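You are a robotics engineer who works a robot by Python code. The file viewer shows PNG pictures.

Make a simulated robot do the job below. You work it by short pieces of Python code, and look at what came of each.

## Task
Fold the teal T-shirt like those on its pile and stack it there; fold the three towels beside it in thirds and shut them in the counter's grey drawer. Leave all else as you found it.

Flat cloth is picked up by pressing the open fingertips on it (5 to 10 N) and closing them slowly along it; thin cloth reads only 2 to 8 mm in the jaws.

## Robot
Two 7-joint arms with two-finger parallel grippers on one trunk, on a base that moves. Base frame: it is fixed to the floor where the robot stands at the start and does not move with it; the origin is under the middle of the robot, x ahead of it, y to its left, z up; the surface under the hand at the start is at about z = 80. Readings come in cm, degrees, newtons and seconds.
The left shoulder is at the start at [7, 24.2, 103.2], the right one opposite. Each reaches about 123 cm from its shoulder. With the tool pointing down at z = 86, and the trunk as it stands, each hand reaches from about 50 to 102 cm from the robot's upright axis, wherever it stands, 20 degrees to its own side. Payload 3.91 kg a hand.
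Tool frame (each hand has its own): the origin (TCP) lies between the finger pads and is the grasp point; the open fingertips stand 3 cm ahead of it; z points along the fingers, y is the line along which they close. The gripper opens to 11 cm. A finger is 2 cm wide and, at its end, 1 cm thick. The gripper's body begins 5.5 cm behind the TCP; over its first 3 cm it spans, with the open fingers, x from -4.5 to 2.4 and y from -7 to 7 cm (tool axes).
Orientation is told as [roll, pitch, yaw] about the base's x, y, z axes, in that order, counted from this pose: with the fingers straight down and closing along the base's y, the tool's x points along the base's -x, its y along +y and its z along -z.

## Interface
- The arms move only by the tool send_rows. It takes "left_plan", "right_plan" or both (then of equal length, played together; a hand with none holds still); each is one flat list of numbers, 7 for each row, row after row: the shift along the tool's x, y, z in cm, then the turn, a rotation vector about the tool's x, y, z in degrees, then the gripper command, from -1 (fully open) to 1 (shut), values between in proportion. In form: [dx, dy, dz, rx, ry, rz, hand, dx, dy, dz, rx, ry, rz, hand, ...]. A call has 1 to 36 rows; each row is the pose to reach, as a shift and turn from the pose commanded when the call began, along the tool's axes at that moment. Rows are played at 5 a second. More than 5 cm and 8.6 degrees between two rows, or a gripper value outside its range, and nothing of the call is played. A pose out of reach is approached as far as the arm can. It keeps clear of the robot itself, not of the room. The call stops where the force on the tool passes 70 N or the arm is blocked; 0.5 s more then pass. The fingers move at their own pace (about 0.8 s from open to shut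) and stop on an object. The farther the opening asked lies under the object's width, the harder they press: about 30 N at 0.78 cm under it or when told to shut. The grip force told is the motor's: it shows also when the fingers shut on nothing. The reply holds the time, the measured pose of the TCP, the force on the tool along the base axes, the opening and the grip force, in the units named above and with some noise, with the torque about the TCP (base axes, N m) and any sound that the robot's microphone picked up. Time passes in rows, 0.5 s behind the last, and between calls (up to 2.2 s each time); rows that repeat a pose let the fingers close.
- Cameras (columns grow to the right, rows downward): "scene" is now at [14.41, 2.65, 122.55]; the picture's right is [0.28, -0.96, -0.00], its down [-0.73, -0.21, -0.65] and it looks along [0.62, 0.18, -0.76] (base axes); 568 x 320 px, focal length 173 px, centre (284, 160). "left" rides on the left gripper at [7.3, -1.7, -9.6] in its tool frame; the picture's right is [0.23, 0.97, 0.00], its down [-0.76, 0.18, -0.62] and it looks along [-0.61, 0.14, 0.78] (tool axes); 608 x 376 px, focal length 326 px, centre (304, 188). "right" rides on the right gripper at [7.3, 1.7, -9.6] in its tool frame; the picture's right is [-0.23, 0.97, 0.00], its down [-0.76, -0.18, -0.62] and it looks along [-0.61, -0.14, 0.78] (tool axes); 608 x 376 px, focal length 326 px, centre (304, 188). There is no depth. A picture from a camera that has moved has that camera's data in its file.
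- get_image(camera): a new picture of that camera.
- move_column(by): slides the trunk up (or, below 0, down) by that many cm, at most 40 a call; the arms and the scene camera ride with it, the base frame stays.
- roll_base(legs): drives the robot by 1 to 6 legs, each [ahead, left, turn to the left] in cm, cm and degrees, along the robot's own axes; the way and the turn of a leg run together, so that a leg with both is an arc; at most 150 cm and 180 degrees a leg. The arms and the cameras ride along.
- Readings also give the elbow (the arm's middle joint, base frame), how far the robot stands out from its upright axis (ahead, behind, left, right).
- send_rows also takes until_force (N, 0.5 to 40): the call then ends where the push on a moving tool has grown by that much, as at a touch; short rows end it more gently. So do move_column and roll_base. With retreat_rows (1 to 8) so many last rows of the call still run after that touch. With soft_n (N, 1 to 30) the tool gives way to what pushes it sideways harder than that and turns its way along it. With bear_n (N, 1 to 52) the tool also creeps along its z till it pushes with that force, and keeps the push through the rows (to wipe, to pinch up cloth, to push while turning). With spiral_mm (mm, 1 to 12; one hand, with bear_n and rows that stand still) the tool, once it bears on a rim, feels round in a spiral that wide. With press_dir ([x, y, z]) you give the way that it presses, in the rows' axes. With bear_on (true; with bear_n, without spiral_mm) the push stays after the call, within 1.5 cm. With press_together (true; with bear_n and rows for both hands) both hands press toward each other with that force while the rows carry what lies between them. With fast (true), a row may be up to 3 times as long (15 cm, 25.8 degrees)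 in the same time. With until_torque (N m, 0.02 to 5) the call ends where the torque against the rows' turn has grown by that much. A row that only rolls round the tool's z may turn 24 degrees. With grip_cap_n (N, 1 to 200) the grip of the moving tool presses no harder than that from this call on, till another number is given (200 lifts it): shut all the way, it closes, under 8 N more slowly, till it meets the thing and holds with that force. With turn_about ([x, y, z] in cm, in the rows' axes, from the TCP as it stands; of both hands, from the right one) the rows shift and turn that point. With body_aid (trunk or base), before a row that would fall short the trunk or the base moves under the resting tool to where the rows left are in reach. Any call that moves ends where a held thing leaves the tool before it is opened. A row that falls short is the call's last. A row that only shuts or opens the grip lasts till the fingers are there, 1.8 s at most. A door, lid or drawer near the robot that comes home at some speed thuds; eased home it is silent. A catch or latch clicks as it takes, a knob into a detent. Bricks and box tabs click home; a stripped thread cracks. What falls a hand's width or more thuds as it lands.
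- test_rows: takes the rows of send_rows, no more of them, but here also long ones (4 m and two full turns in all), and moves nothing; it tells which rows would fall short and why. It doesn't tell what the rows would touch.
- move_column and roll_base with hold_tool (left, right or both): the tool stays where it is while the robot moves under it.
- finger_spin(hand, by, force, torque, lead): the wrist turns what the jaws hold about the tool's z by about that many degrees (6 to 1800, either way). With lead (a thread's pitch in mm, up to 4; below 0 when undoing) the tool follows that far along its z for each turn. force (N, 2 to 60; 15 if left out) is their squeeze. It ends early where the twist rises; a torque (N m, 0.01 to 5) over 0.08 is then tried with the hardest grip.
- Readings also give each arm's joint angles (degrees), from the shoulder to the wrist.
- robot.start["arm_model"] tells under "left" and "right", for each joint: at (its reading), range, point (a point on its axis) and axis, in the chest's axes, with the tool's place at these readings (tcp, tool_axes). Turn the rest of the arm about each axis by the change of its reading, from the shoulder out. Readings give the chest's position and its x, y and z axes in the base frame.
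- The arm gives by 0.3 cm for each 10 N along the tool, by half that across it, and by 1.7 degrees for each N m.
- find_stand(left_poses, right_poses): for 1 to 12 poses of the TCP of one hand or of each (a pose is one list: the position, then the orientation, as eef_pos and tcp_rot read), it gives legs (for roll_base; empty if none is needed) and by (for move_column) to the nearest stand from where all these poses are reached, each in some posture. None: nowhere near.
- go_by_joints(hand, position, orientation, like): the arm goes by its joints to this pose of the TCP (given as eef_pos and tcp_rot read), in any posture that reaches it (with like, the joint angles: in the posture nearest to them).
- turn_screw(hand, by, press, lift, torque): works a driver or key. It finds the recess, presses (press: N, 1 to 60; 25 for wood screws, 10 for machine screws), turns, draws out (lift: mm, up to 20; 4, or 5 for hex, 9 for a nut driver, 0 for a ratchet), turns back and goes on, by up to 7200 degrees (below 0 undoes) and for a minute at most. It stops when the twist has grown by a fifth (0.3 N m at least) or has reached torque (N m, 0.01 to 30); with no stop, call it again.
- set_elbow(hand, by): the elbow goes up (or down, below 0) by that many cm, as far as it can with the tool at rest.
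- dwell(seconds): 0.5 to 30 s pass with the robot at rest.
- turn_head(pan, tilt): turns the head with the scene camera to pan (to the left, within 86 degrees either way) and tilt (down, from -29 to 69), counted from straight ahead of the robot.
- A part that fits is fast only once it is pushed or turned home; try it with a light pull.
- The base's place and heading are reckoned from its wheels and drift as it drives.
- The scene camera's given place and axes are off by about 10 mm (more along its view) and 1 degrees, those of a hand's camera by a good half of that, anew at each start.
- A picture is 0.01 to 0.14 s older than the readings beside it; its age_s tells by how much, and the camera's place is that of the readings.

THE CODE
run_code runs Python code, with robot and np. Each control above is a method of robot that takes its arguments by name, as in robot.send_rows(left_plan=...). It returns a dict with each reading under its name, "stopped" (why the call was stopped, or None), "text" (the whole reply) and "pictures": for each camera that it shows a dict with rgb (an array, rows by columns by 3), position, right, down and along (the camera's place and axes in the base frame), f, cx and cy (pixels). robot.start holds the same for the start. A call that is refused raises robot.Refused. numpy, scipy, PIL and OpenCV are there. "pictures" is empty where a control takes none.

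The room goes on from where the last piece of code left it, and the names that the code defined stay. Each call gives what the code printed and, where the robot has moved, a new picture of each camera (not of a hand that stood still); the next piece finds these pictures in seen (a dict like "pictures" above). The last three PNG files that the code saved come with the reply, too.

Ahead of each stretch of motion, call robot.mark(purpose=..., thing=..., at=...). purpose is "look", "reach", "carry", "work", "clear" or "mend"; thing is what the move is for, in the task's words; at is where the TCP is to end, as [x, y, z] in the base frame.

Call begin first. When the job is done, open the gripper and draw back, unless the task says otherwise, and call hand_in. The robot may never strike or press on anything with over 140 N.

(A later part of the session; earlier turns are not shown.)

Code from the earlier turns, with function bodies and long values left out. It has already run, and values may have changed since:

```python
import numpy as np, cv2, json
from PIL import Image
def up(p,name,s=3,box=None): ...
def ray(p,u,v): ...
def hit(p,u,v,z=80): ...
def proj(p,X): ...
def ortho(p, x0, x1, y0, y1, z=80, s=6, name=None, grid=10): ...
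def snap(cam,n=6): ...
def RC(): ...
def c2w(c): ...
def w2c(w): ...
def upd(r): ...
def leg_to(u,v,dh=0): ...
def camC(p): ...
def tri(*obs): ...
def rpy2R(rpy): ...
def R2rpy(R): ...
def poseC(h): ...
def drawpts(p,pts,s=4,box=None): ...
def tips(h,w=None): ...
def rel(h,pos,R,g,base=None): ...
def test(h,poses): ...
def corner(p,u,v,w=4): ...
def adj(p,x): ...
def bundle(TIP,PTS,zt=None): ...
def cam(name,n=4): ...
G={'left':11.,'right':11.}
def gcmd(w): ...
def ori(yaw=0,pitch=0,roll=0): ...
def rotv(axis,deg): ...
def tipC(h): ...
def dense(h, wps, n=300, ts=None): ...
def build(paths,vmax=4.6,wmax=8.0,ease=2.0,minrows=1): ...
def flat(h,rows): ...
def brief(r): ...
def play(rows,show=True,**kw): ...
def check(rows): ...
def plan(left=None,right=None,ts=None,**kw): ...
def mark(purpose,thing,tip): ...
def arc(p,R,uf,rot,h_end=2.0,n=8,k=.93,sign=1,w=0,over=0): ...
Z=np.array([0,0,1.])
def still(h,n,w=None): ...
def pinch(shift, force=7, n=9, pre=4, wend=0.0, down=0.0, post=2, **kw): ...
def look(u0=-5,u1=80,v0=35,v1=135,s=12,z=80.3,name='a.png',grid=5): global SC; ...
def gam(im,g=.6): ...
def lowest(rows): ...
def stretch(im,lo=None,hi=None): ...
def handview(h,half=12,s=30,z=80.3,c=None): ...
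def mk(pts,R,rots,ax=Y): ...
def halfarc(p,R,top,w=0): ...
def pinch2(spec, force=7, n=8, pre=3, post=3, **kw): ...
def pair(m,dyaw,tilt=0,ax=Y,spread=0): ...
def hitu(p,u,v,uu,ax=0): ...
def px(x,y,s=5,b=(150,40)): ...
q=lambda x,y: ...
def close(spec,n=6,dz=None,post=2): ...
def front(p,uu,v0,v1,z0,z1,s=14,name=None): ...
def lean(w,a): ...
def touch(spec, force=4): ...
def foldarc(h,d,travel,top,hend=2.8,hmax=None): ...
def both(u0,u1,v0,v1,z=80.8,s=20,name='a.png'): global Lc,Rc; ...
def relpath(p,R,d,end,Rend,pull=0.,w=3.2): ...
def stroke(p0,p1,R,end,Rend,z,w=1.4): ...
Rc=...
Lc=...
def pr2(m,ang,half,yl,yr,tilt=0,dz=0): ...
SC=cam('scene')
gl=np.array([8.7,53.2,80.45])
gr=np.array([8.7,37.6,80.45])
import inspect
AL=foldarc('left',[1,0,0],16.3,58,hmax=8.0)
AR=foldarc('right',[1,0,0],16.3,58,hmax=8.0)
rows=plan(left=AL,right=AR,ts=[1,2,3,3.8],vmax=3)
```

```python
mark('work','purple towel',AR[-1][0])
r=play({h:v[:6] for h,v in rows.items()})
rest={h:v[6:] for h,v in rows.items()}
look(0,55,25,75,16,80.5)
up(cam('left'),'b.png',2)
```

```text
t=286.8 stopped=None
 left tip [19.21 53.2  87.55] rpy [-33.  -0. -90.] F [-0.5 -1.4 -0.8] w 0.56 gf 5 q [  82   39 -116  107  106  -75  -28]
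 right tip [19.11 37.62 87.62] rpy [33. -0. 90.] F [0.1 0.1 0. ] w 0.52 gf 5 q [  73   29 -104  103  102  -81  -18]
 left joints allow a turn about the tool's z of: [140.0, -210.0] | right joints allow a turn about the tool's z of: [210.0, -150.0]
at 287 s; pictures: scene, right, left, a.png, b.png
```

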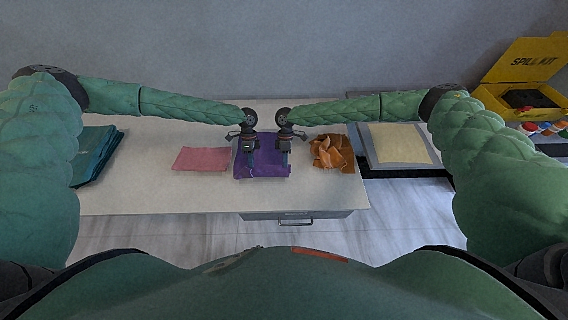

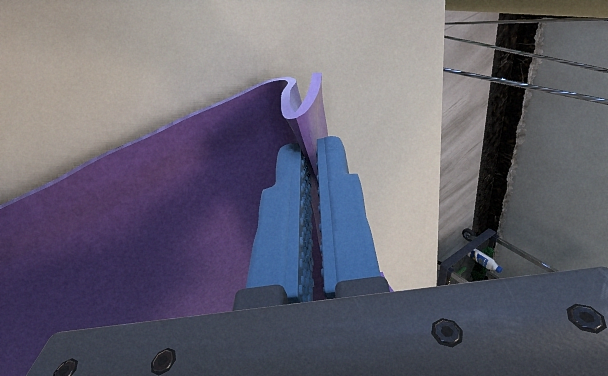

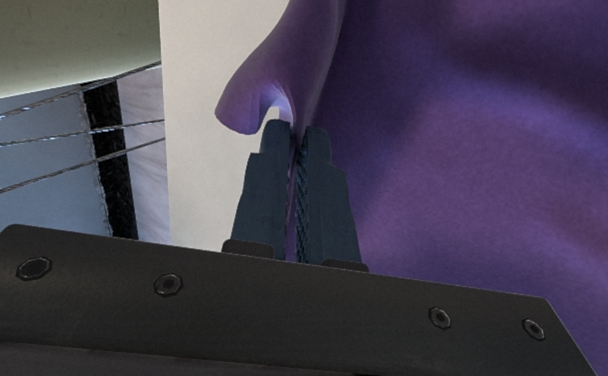

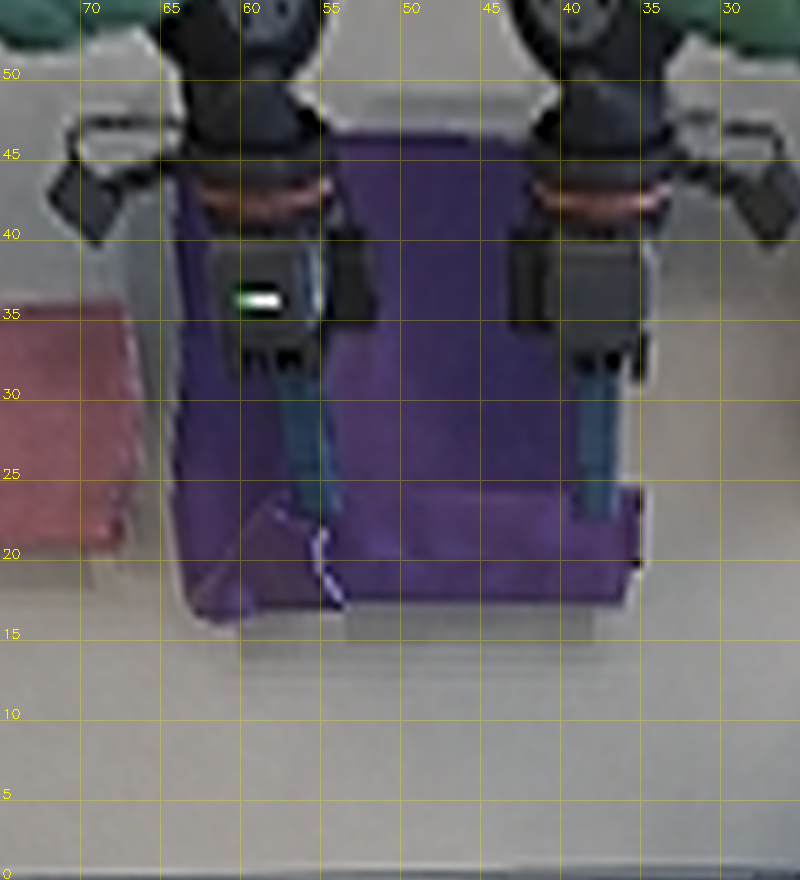

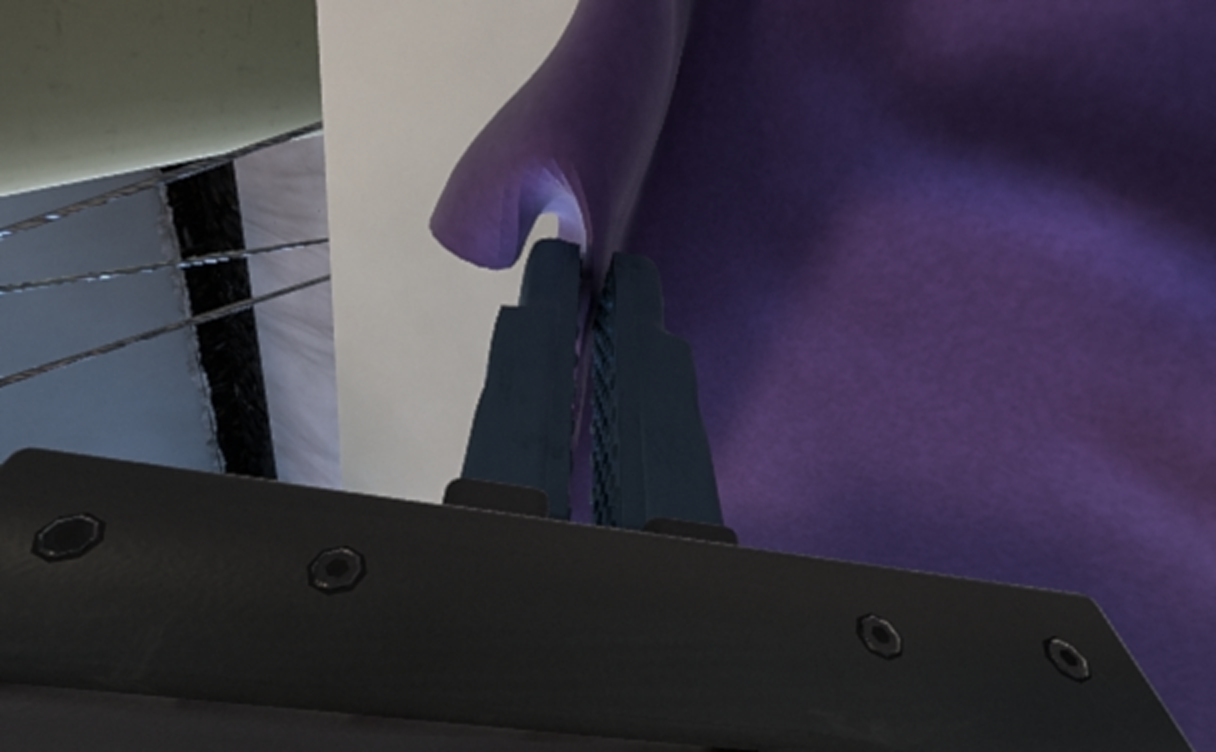

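```python
r=play(rest)
look(0,55,25,75,16,80.8)
up(cam('left'),'b.png',2)
```

```text
t=288.4 stopped=None
 left tip [26.65 53.04 82.92] rpy [-57.  -0. -90.] F [-0.4 -1.7 -1.4] w 0.56 gf 4 q [  74   28 -114   78  125  -95  -46]
 right tip [26.6  37.54 82.81] rpy [58. -0. 90.] F [0.1 0.2 0.2] w 0.50 gf 5 q [  67   19 -102   73  122  -99  -37]
 left joints allow a turn about the tool's z of: [130.0, -230.0] | right joints allow a turn about the tool's z of: [230.0, -140.0]
at 288 s; pictures: scene, right, left, a.png, b.png
```

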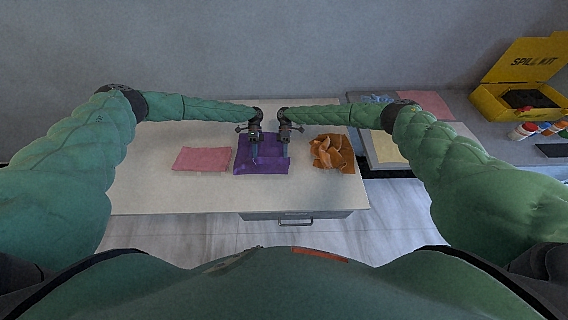

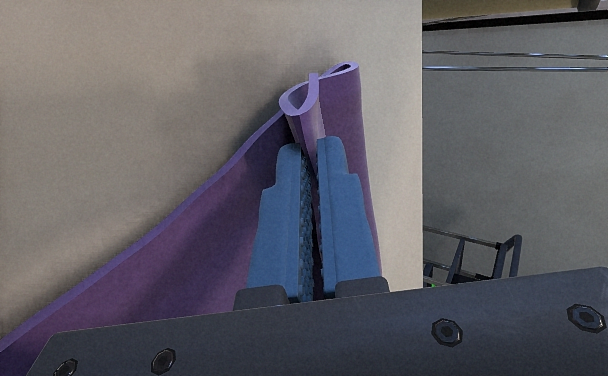

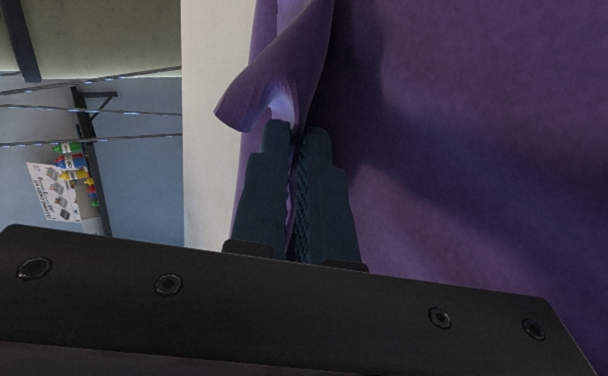

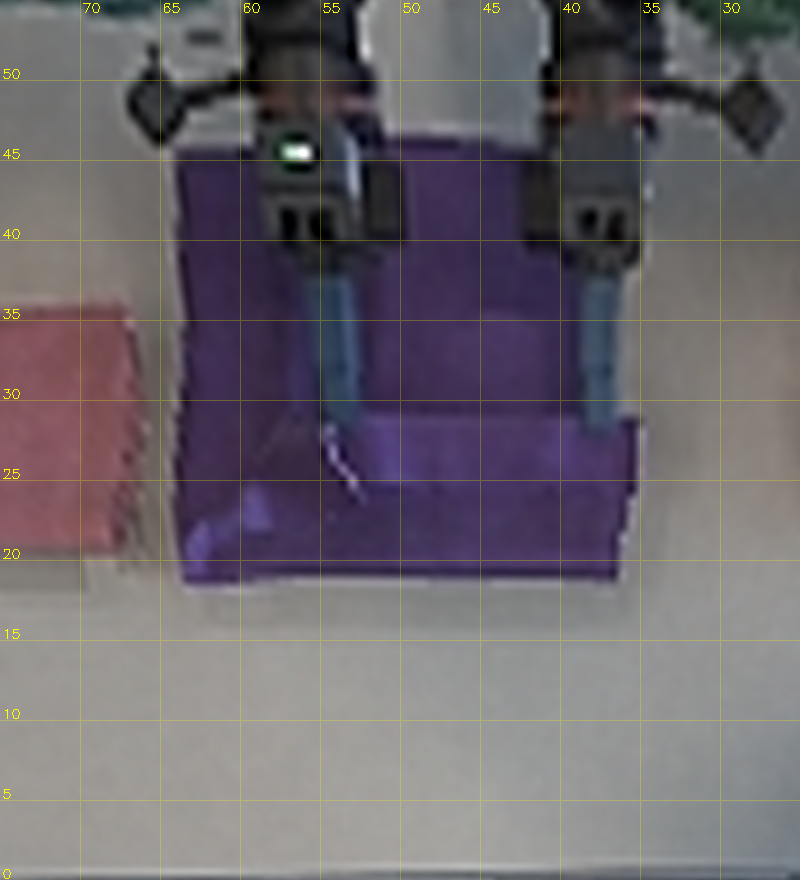

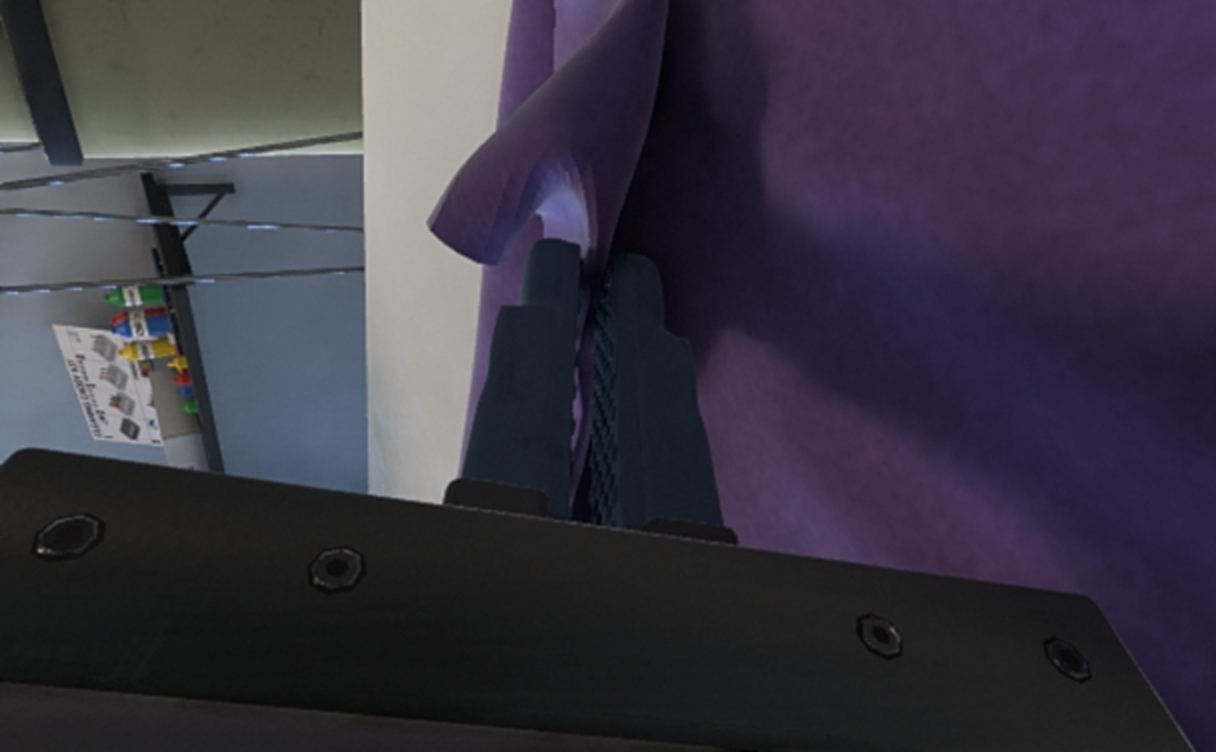

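```python
d=np.array([1.,0,0])
pl_,Rl_=tipC('left'); pr_,Rr2=tipC('right')
rows=plan(left=relpath(pl_,Rl_,d,np.array([36,56,89.]),ori(-90)),right=relpath(pr_,Rr2,d,np.array([42.5,39.6,85.]),ori(90),w=4),ts=[1,2,6],ease=4)
print(len(rows['left']),check(rows),lowest(rows))
mark('clear','purple towel',[36,56,89])
r=play(rows)
look(10,55,25,75,16,80.8,name='b.png')
both(14,50,32,68,81,16)
```

```text
12 rows: every row is in reach
12 True {'left': np.float64(83.1), 'right': np.float64(82.8)}
t=292.1 stopped=None
 left tip [35.96 56.   88.92] rpy [ -0.   0. -90.] F [-0.3  0.1 -0.1] w 3.06 gf 0 q [  89   40 -119  104   81  -62  -23]
 right tip [42.44 39.69 85.03] rpy [-0.  0. 90.] F [-0.1  0.2  0.6] w 4.12 gf 0 q [  79   21 -108   87   79  -68  -20]
 left joints allow a turn about the tool's z of: [140.0, -200.0] | right joints allow a turn about the tool's z of: [200.0, -150.0]
at 292 s; pictures: scene, right, left, b.png, a.png
```

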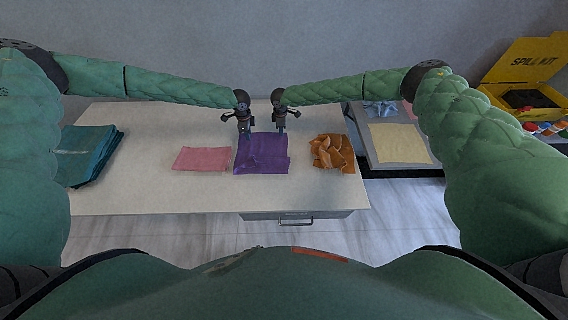

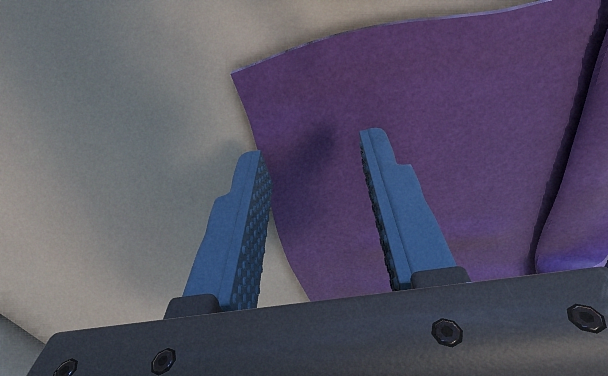

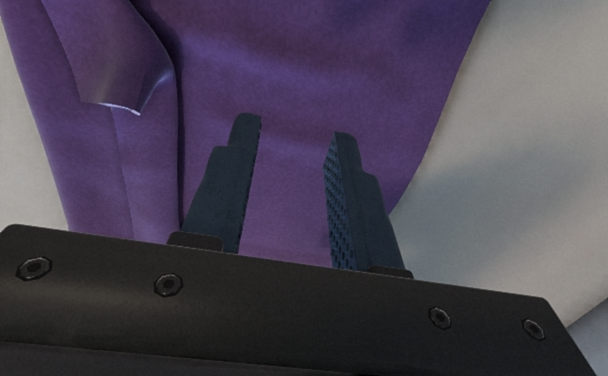

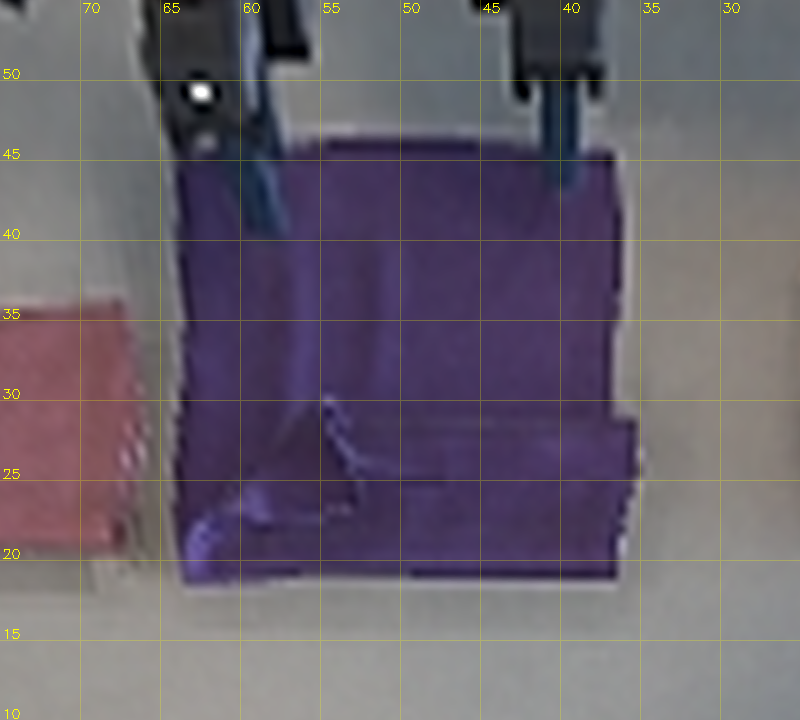

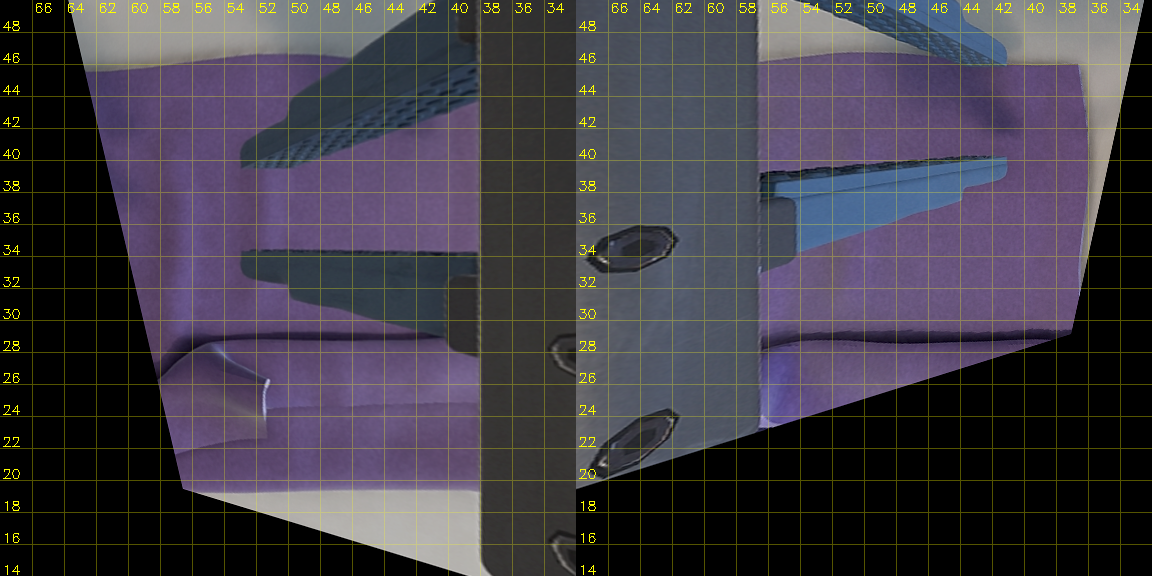

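```python
up(Lc,'a.png',5,(0,0,240,200))
up(SC,'b.png',14,(225,135,295,180))
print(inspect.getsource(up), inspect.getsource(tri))
```

```text
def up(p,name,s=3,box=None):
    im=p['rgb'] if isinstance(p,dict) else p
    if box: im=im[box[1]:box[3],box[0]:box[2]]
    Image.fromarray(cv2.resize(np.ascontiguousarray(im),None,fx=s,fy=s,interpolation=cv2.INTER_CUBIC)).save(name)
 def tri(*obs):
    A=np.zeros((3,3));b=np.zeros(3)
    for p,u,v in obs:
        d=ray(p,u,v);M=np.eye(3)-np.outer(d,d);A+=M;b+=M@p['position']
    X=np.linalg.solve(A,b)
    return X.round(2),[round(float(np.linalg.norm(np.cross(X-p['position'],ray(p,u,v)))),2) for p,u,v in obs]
at 292 s; pictures: a.png, b.png
```

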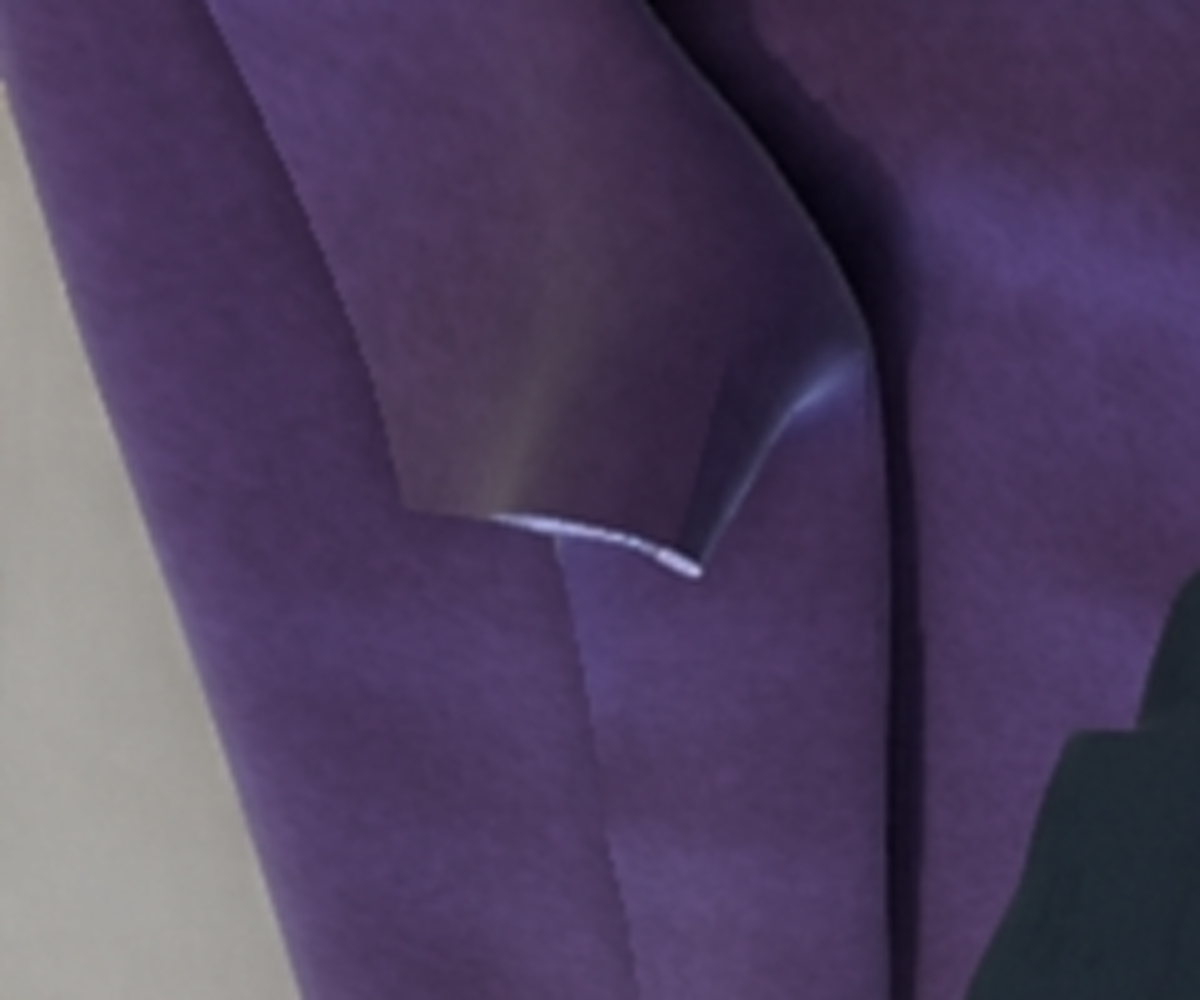

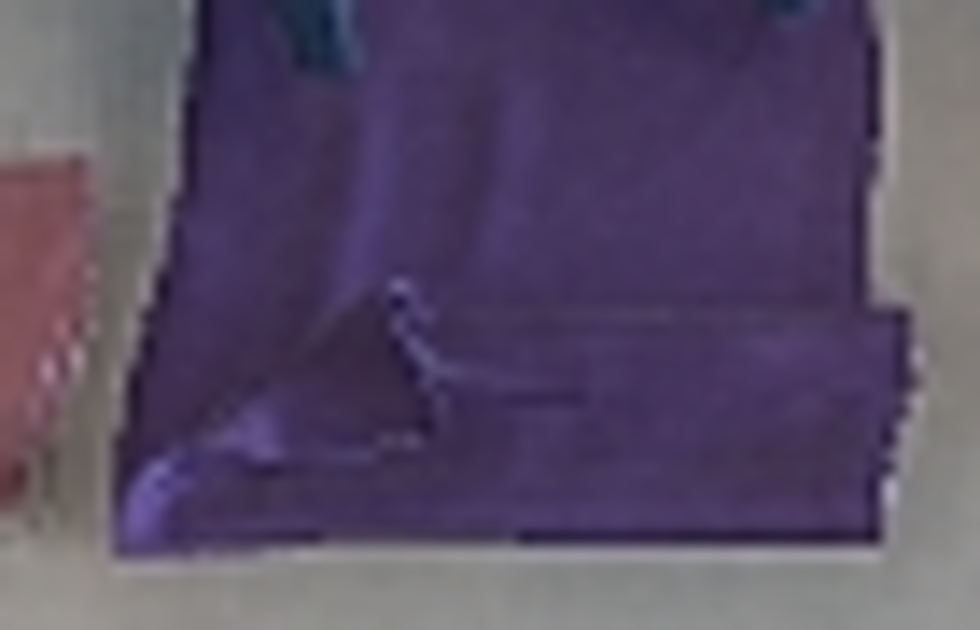

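```python
print(tri((Lc,81,102),(SC,255.5,165.8)))
print(tri((Lc,140,115),(SC,253.0,155.0)))
print(tri((Lc,100,103),(SC,255.2,162)))
for z in (81,82,83,84): print(z,hit(Lc,81,102,z).round(1),hit(SC,255.5,165.8,z).round(1),'|',hit(Lc,140,115,z).round(1),hit(SC,253,155,z).round(1),'|',hit(Lc,42,0,z).round(1),hit(Lc,174,68,z).round(1),hit(Lc,111,108,z).round(1))
```

```text
(array([23.07, 52.32, 82.09]), [0.42, 0.42])
(array([27.71, 53.71, 84.79]), [0.27, 0.27])
(array([24.7 , 52.71, 82.82]), [0.17, 0.17])
81 [22.6 51.3 81. ] [23.4 52.9 81. ] | [26.3 51.2 81. ] [30.1 54.7 81. ] | [21.7 57.1 81. ] [28.6 54.9 81. ] [24.5 51.3 81. ]
82 [23.2 51.9 82. ] [22.9 52.7 82. ] | [26.7 51.8 82. ] [29.4 54.5 82. ] | [22.3 57.4 82. ] [28.9 55.4 82. ] [25.  51.9 82. ]
83 [23.8 52.5 83. ] [22.3 52.5 83. ] | [27.1 52.4 83. ] [28.7 54.3 83. ] | [22.9 57.7 83. ] [29.2 55.8 83. ] [25.5 52.5 83. ]
84 [24.4 53.1 84. ] [21.7 52.3 84. ] | [27.5 53.  84. ] [28.1 54.1 84. ] | [23.6 58.  84. ] [29.5 56.2 84. ] [26.  53.1 84. ]
at 292 s; pictures: none, as the robot has not moved
```

```python
sL=stroke([22.6,50.3],[33.5,62],ori(-90),np.array([42,60.5,86.]),ori(-90),81.5)
sR=stroke([22.6,39.0],[35,39.0],ori(90),np.array([42.4,39.4,86.]),ori(90),81.5)
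rows=plan(left=sL,right=sR,ts=[4,5,9,10,13],vmax=3.0)
print(len(rows['left']),check(rows),lowest(rows))
```

```text
20 rows: every row is in reach
20 True {'left': np.float64(89.9), 'right': np.float64(89.9)}
at 292 s; pictures: scene
```

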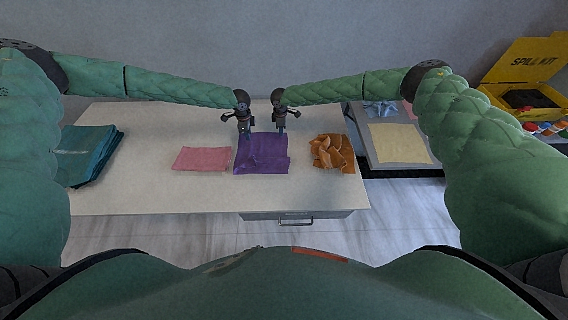

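```python
print([tuple(np.round(a[0],1)) for a in rows['left']])
mark('mend','purple towel',[42,60.5,86])
r=play(rows)
look(10,55,25,75,16,80.8,name='b.png')
both(14,50,32,68,81,16)
```

```text
[(np.float64(35.2), np.float64(55.6), np.float64(88.9)), (np.float64(33.6), np.float64(54.9), np.float64(88.9)), (np.float64(31.7), np.float64(54.0), np.float64(88.8)), (np.float64(29.8), np.float64(53.1), np.float64(88.6)), (np.float64(27.9), np.float64(52.3), np.float64(88.3)), (np.float64(25.9), np.float64(51.4), np.float64(87.9)), (np.float64(24.0), np.float64(50.6), np.float64(87.1)), (np.float64(22.2), np.float64(49.9), np.float64(85.4)), (np.float64(22.4), np.float64(50.0), np.float64(82.6)), (np.float64(23.6), np.float64(51.4), np.float64(81.5)), (np.float64(25.6), np.float64(53.5), np.float64(81.5)), (np.float64(27.5), np.float64(55.6), np.float64(81.5)), (np.float64(29.5), np.float64(57.7), np.float64(81.5)), (np.float64(31.4), np.float64(59.8), np.float64(81.5)), (np.float64(33.4), np.float64(61.9), np.float64(81.5)), (np.float64(34.2), np.float64(63.0), np.float64(83.8)), (np.float64(36.3), np.float64(62.9), np.float64(85.3)), (np.float64(39.0), np.float64(62.1), np.float64(85.9)), (np.float64(41.0), np.float64(61.1), np.float64(86.0)), (np.float64(42.0), np.float64(60.5), np.float64(86.0))]
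t=297.0 stopped=None
 left tip [42.   60.55 86.04] rpy [ -0.  -0. -90.] F [-0.1  0.5  0.3] w 3.56 gf 0 q [  88   39 -120   95   85  -59  -32]
 right tip [42.43 39.35 86.06] rpy [ 0.  0. 90.] F [ 0.1  0.2 -0.1] w 3.60 gf 0 q [  80   22 -108   88   81  -68  -21]
 left joints allow a turn about the tool's z of: [130.0, -200.0] | right joints allow a turn about the tool's z of: [200.0, -150.0]
at 297 s; pictures: scene, right, left, b.png, a.png
```

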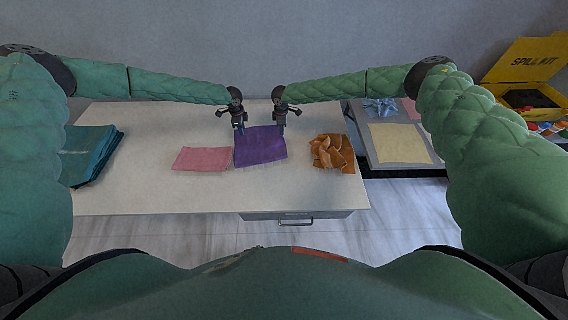

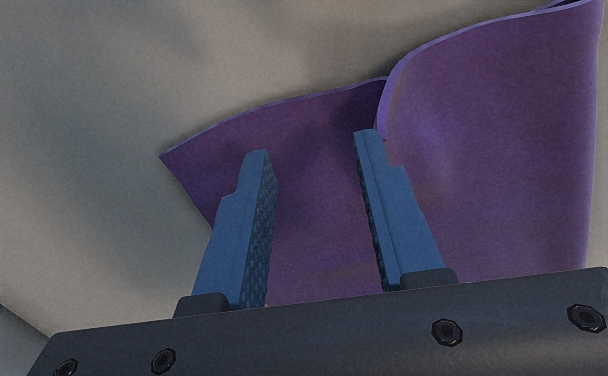

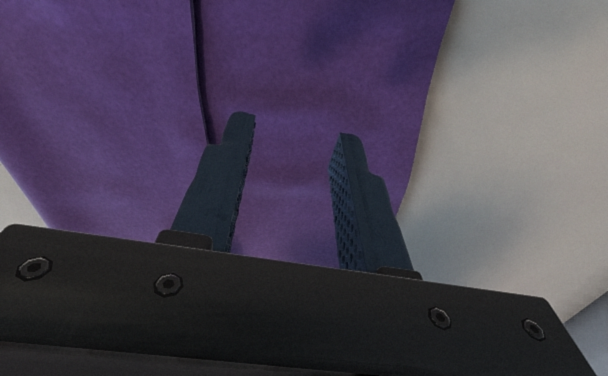

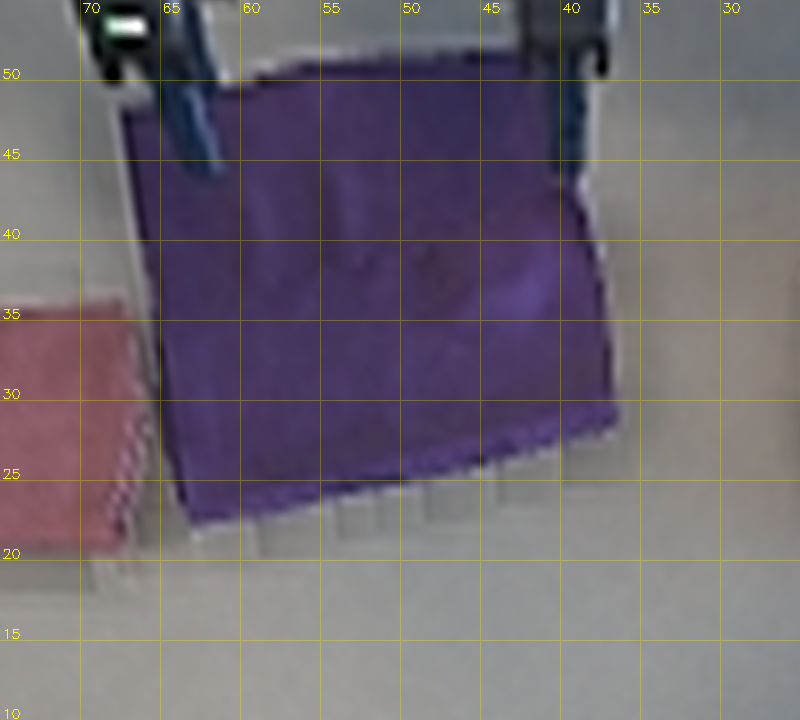

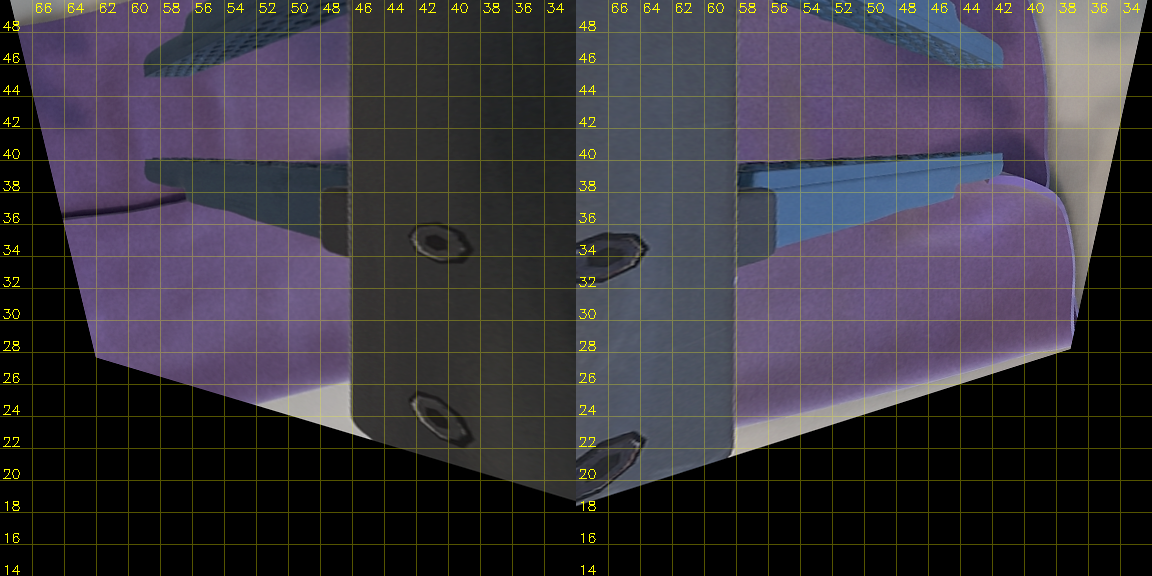

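```python
both(18,58,32,72,80.5,15)
up(SC,'b.png',12,(222,112,302,176))
up(Rc,'c.png',3,(130,0,608,260))
print('R far corner',hit(Rc,159,156,80.45).round(1))
```

```text
R far corner [52.7 40.7 80.4]
at 297 s; pictures: a.png, b.png, c.png
```

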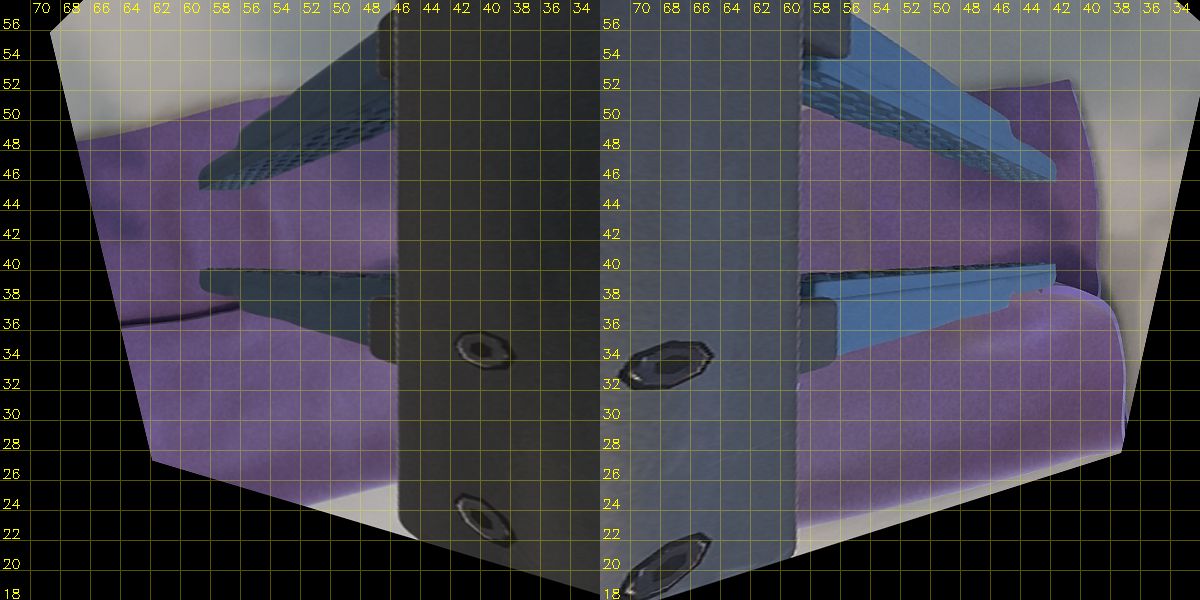

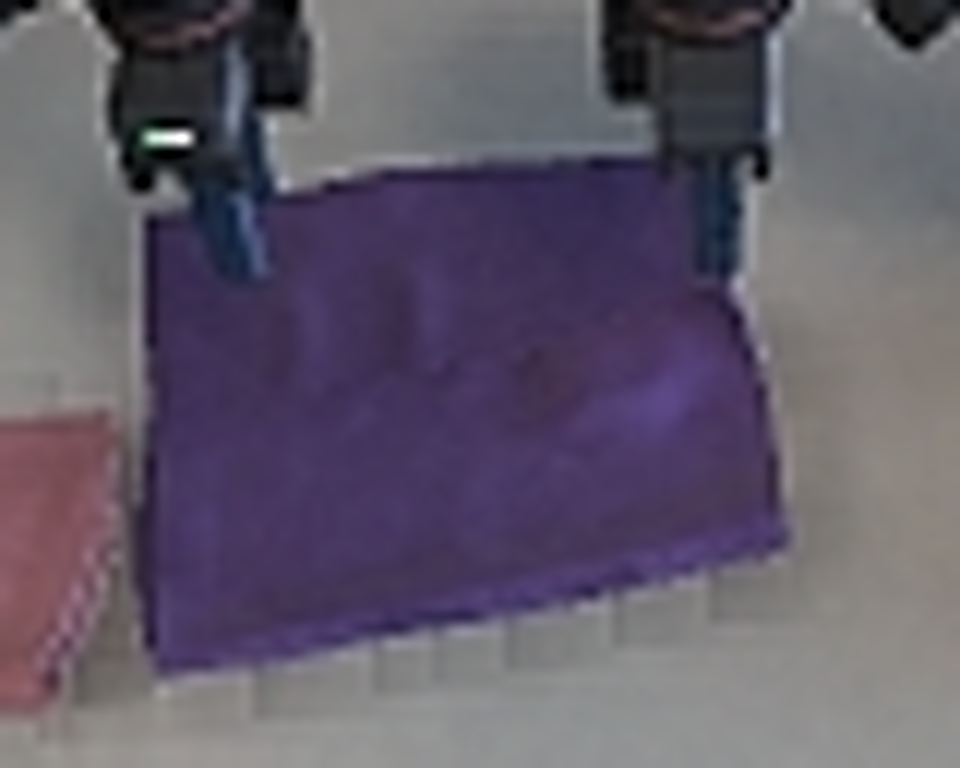

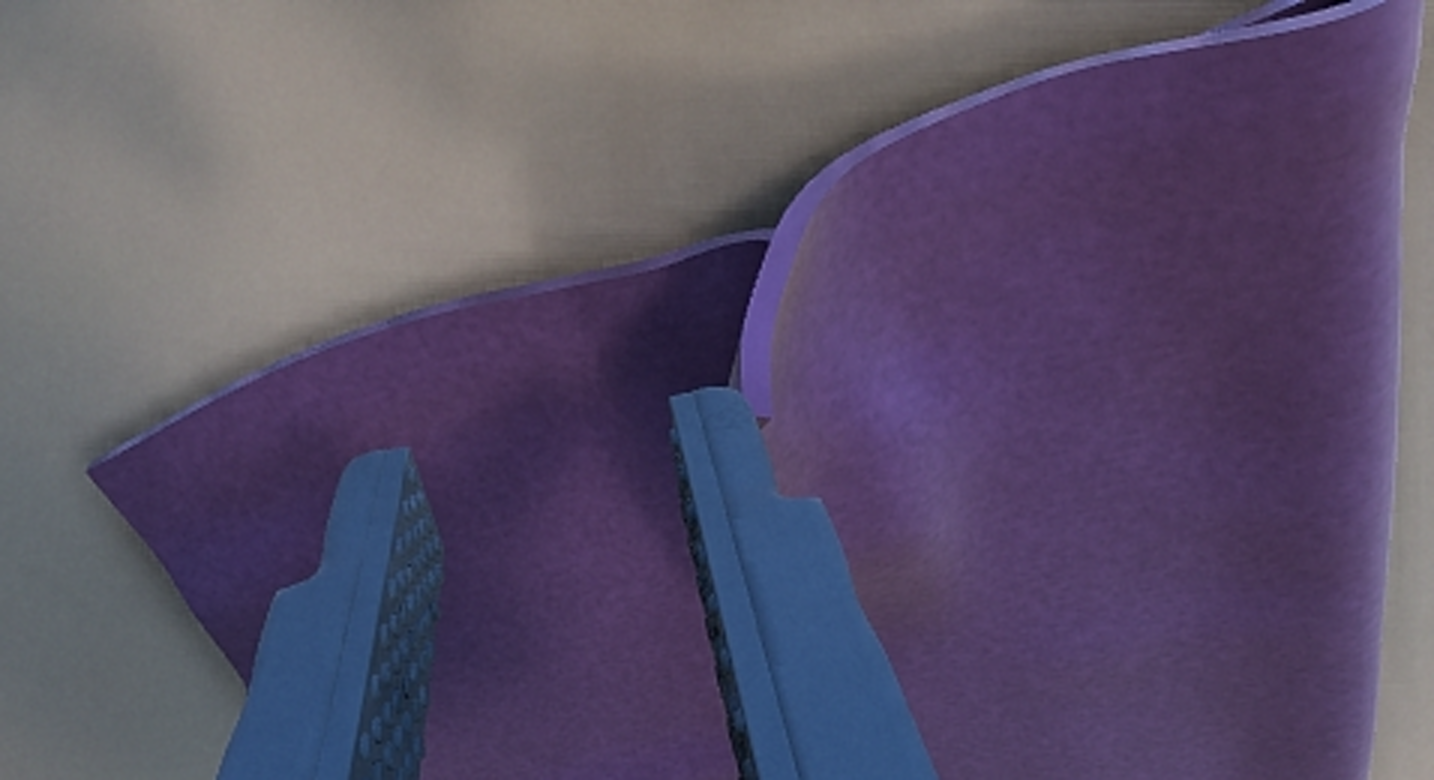

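```python
a9=np.radians(9); ex=np.array([np.cos(a9),np.sin(a9),0]); ey=np.array([-np.sin(a9),np.cos(a9),0])
gr=np.array([52.4,43.3,80.45])-ex*2.3
pL,_=tipC('left'); pR,_=tipC('right')
rows=plan(left=[(np.array([37,54,86.5]),ori(-86),2.5),(np.array([32.6,43.2,83.6]),ori(-81),1.2)],
          right=[(np.array([47.5,41.5,85.3]),ori(95),3.6),(gr+1.6*Z,ori(99),3.6)],ts=[1,2],vmax=2.8)
print(len(rows['left']),check(rows),lowest(rows))
```

```text
10 rows: every row is in reach
10 True {'left': np.float64(92.0), 'right': np.float64(90.5)}
at 297 s; pictures: scene
```

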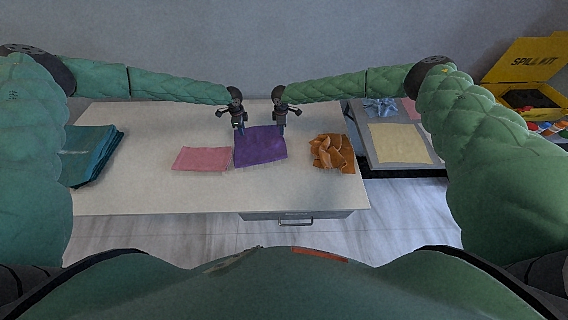

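```python
rows=plan(left=[(np.array([34,54,86.3]),ori(-86),2.5),(np.array([32.4,43.2,83.6]),ori(-81),1.2)],
          right=[(np.array([48.5,41.7,85.0]),ori(95),3.6),(gr+1.6*Z,ori(99),3.6)],ts=[1,2],vmax=2.8)
assert check(rows)
mark('reach','purple towel',gr+1.6*Z)
r=play(rows)
look(10,60,25,75,16,80.8,name='b.png')
both(22,58,30,66,80.6,16)
```

```text
10 rows: every row is in reach
t=299.5 stopped=None
 left tip [32.46 43.16 83.48] rpy [  0.   0. -81.] F [-0.3  0.6  0.4] w 1.24 gf 0 q [  84   28 -118  102   76  -61   -1]
 right tip [50.09 42.98 82.03] rpy [-0.  0. 99.] F [ 0.1 -0.1  0.3] w 3.60 gf 0 q [  77   14 -107   70   83  -66  -38]
 left joints allow a turn about the tool's z of: [170.0, -180.0] | right joints allow a turn about the tool's z of: [210.0, -130.0]
at 299 s; pictures: scene, right, left, b.png, a.png
```

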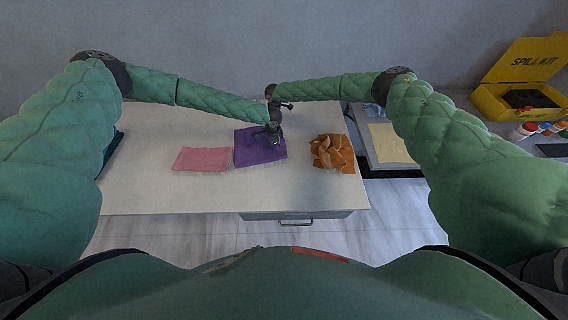

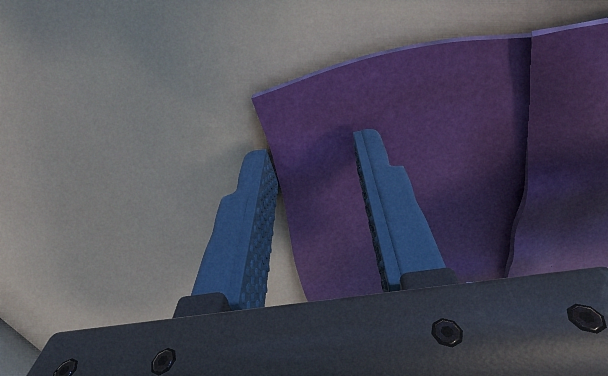

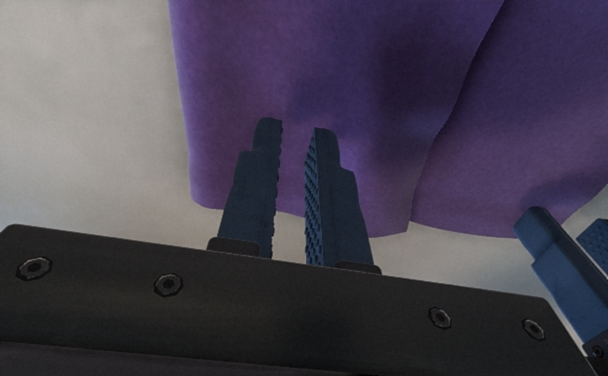

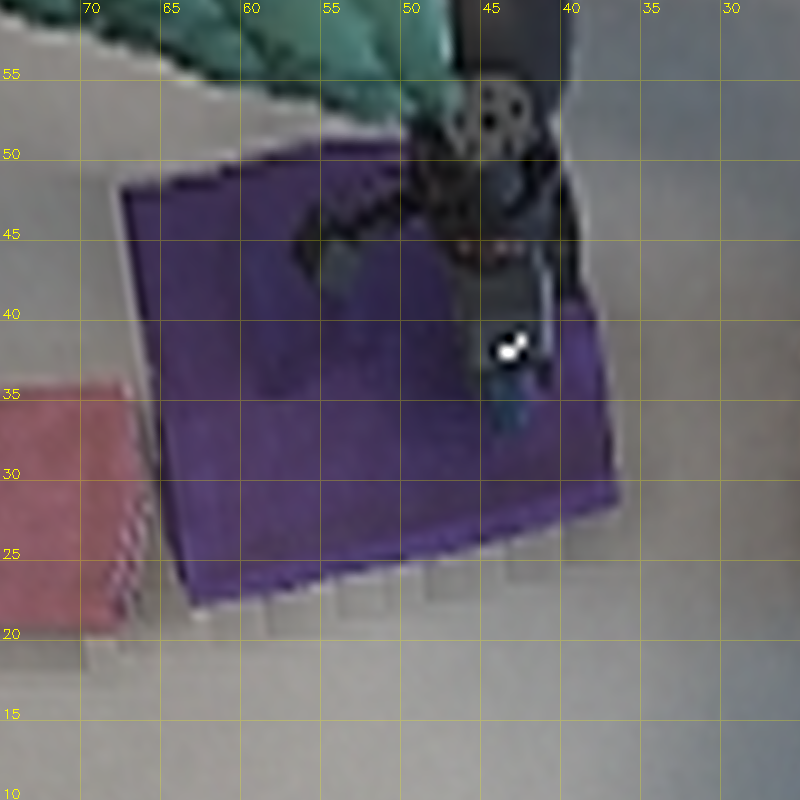

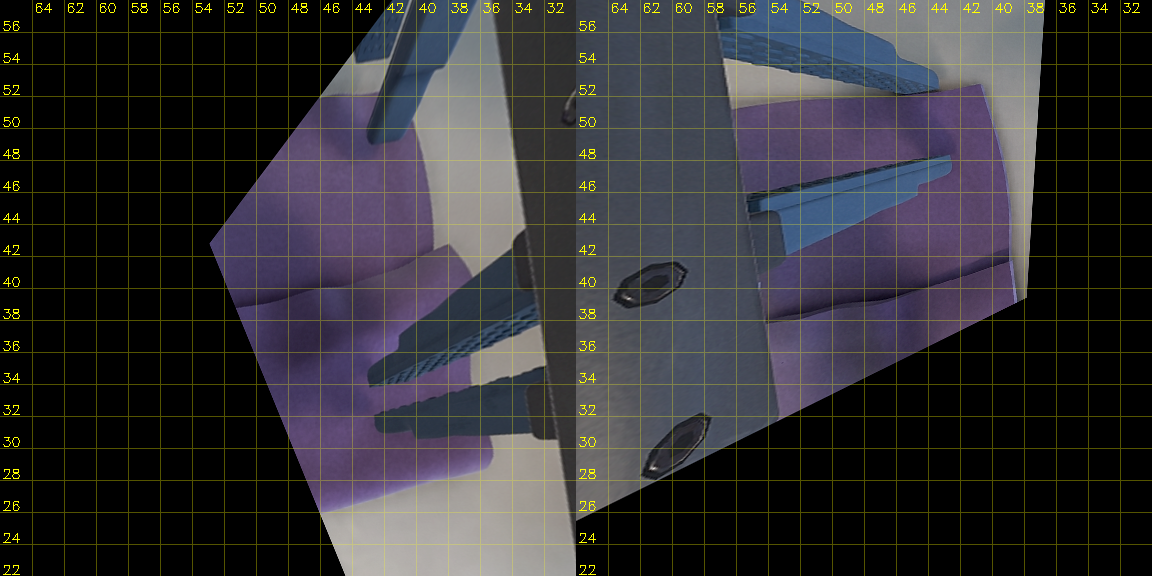

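```python
Image.fromarray(gam(cv2.resize(Lc['rgb'][0:260,150:560],None,fx=3,fy=3,interpolation=cv2.INTER_CUBIC),.7)).save('a.png')
Image.fromarray(gam(cv2.resize(Rc['rgb'][0:300,400:608],None,fx=3,fy=3,interpolation=cv2.INTER_CUBIC),.7)).save('b.png')
print(tri((Lc,407,232),(Rc,532,35)))
```

```text
(array([42.15, 38.61, 81.41]), [0.04, 0.04])
at 299 s; pictures: a.png, b.png
```

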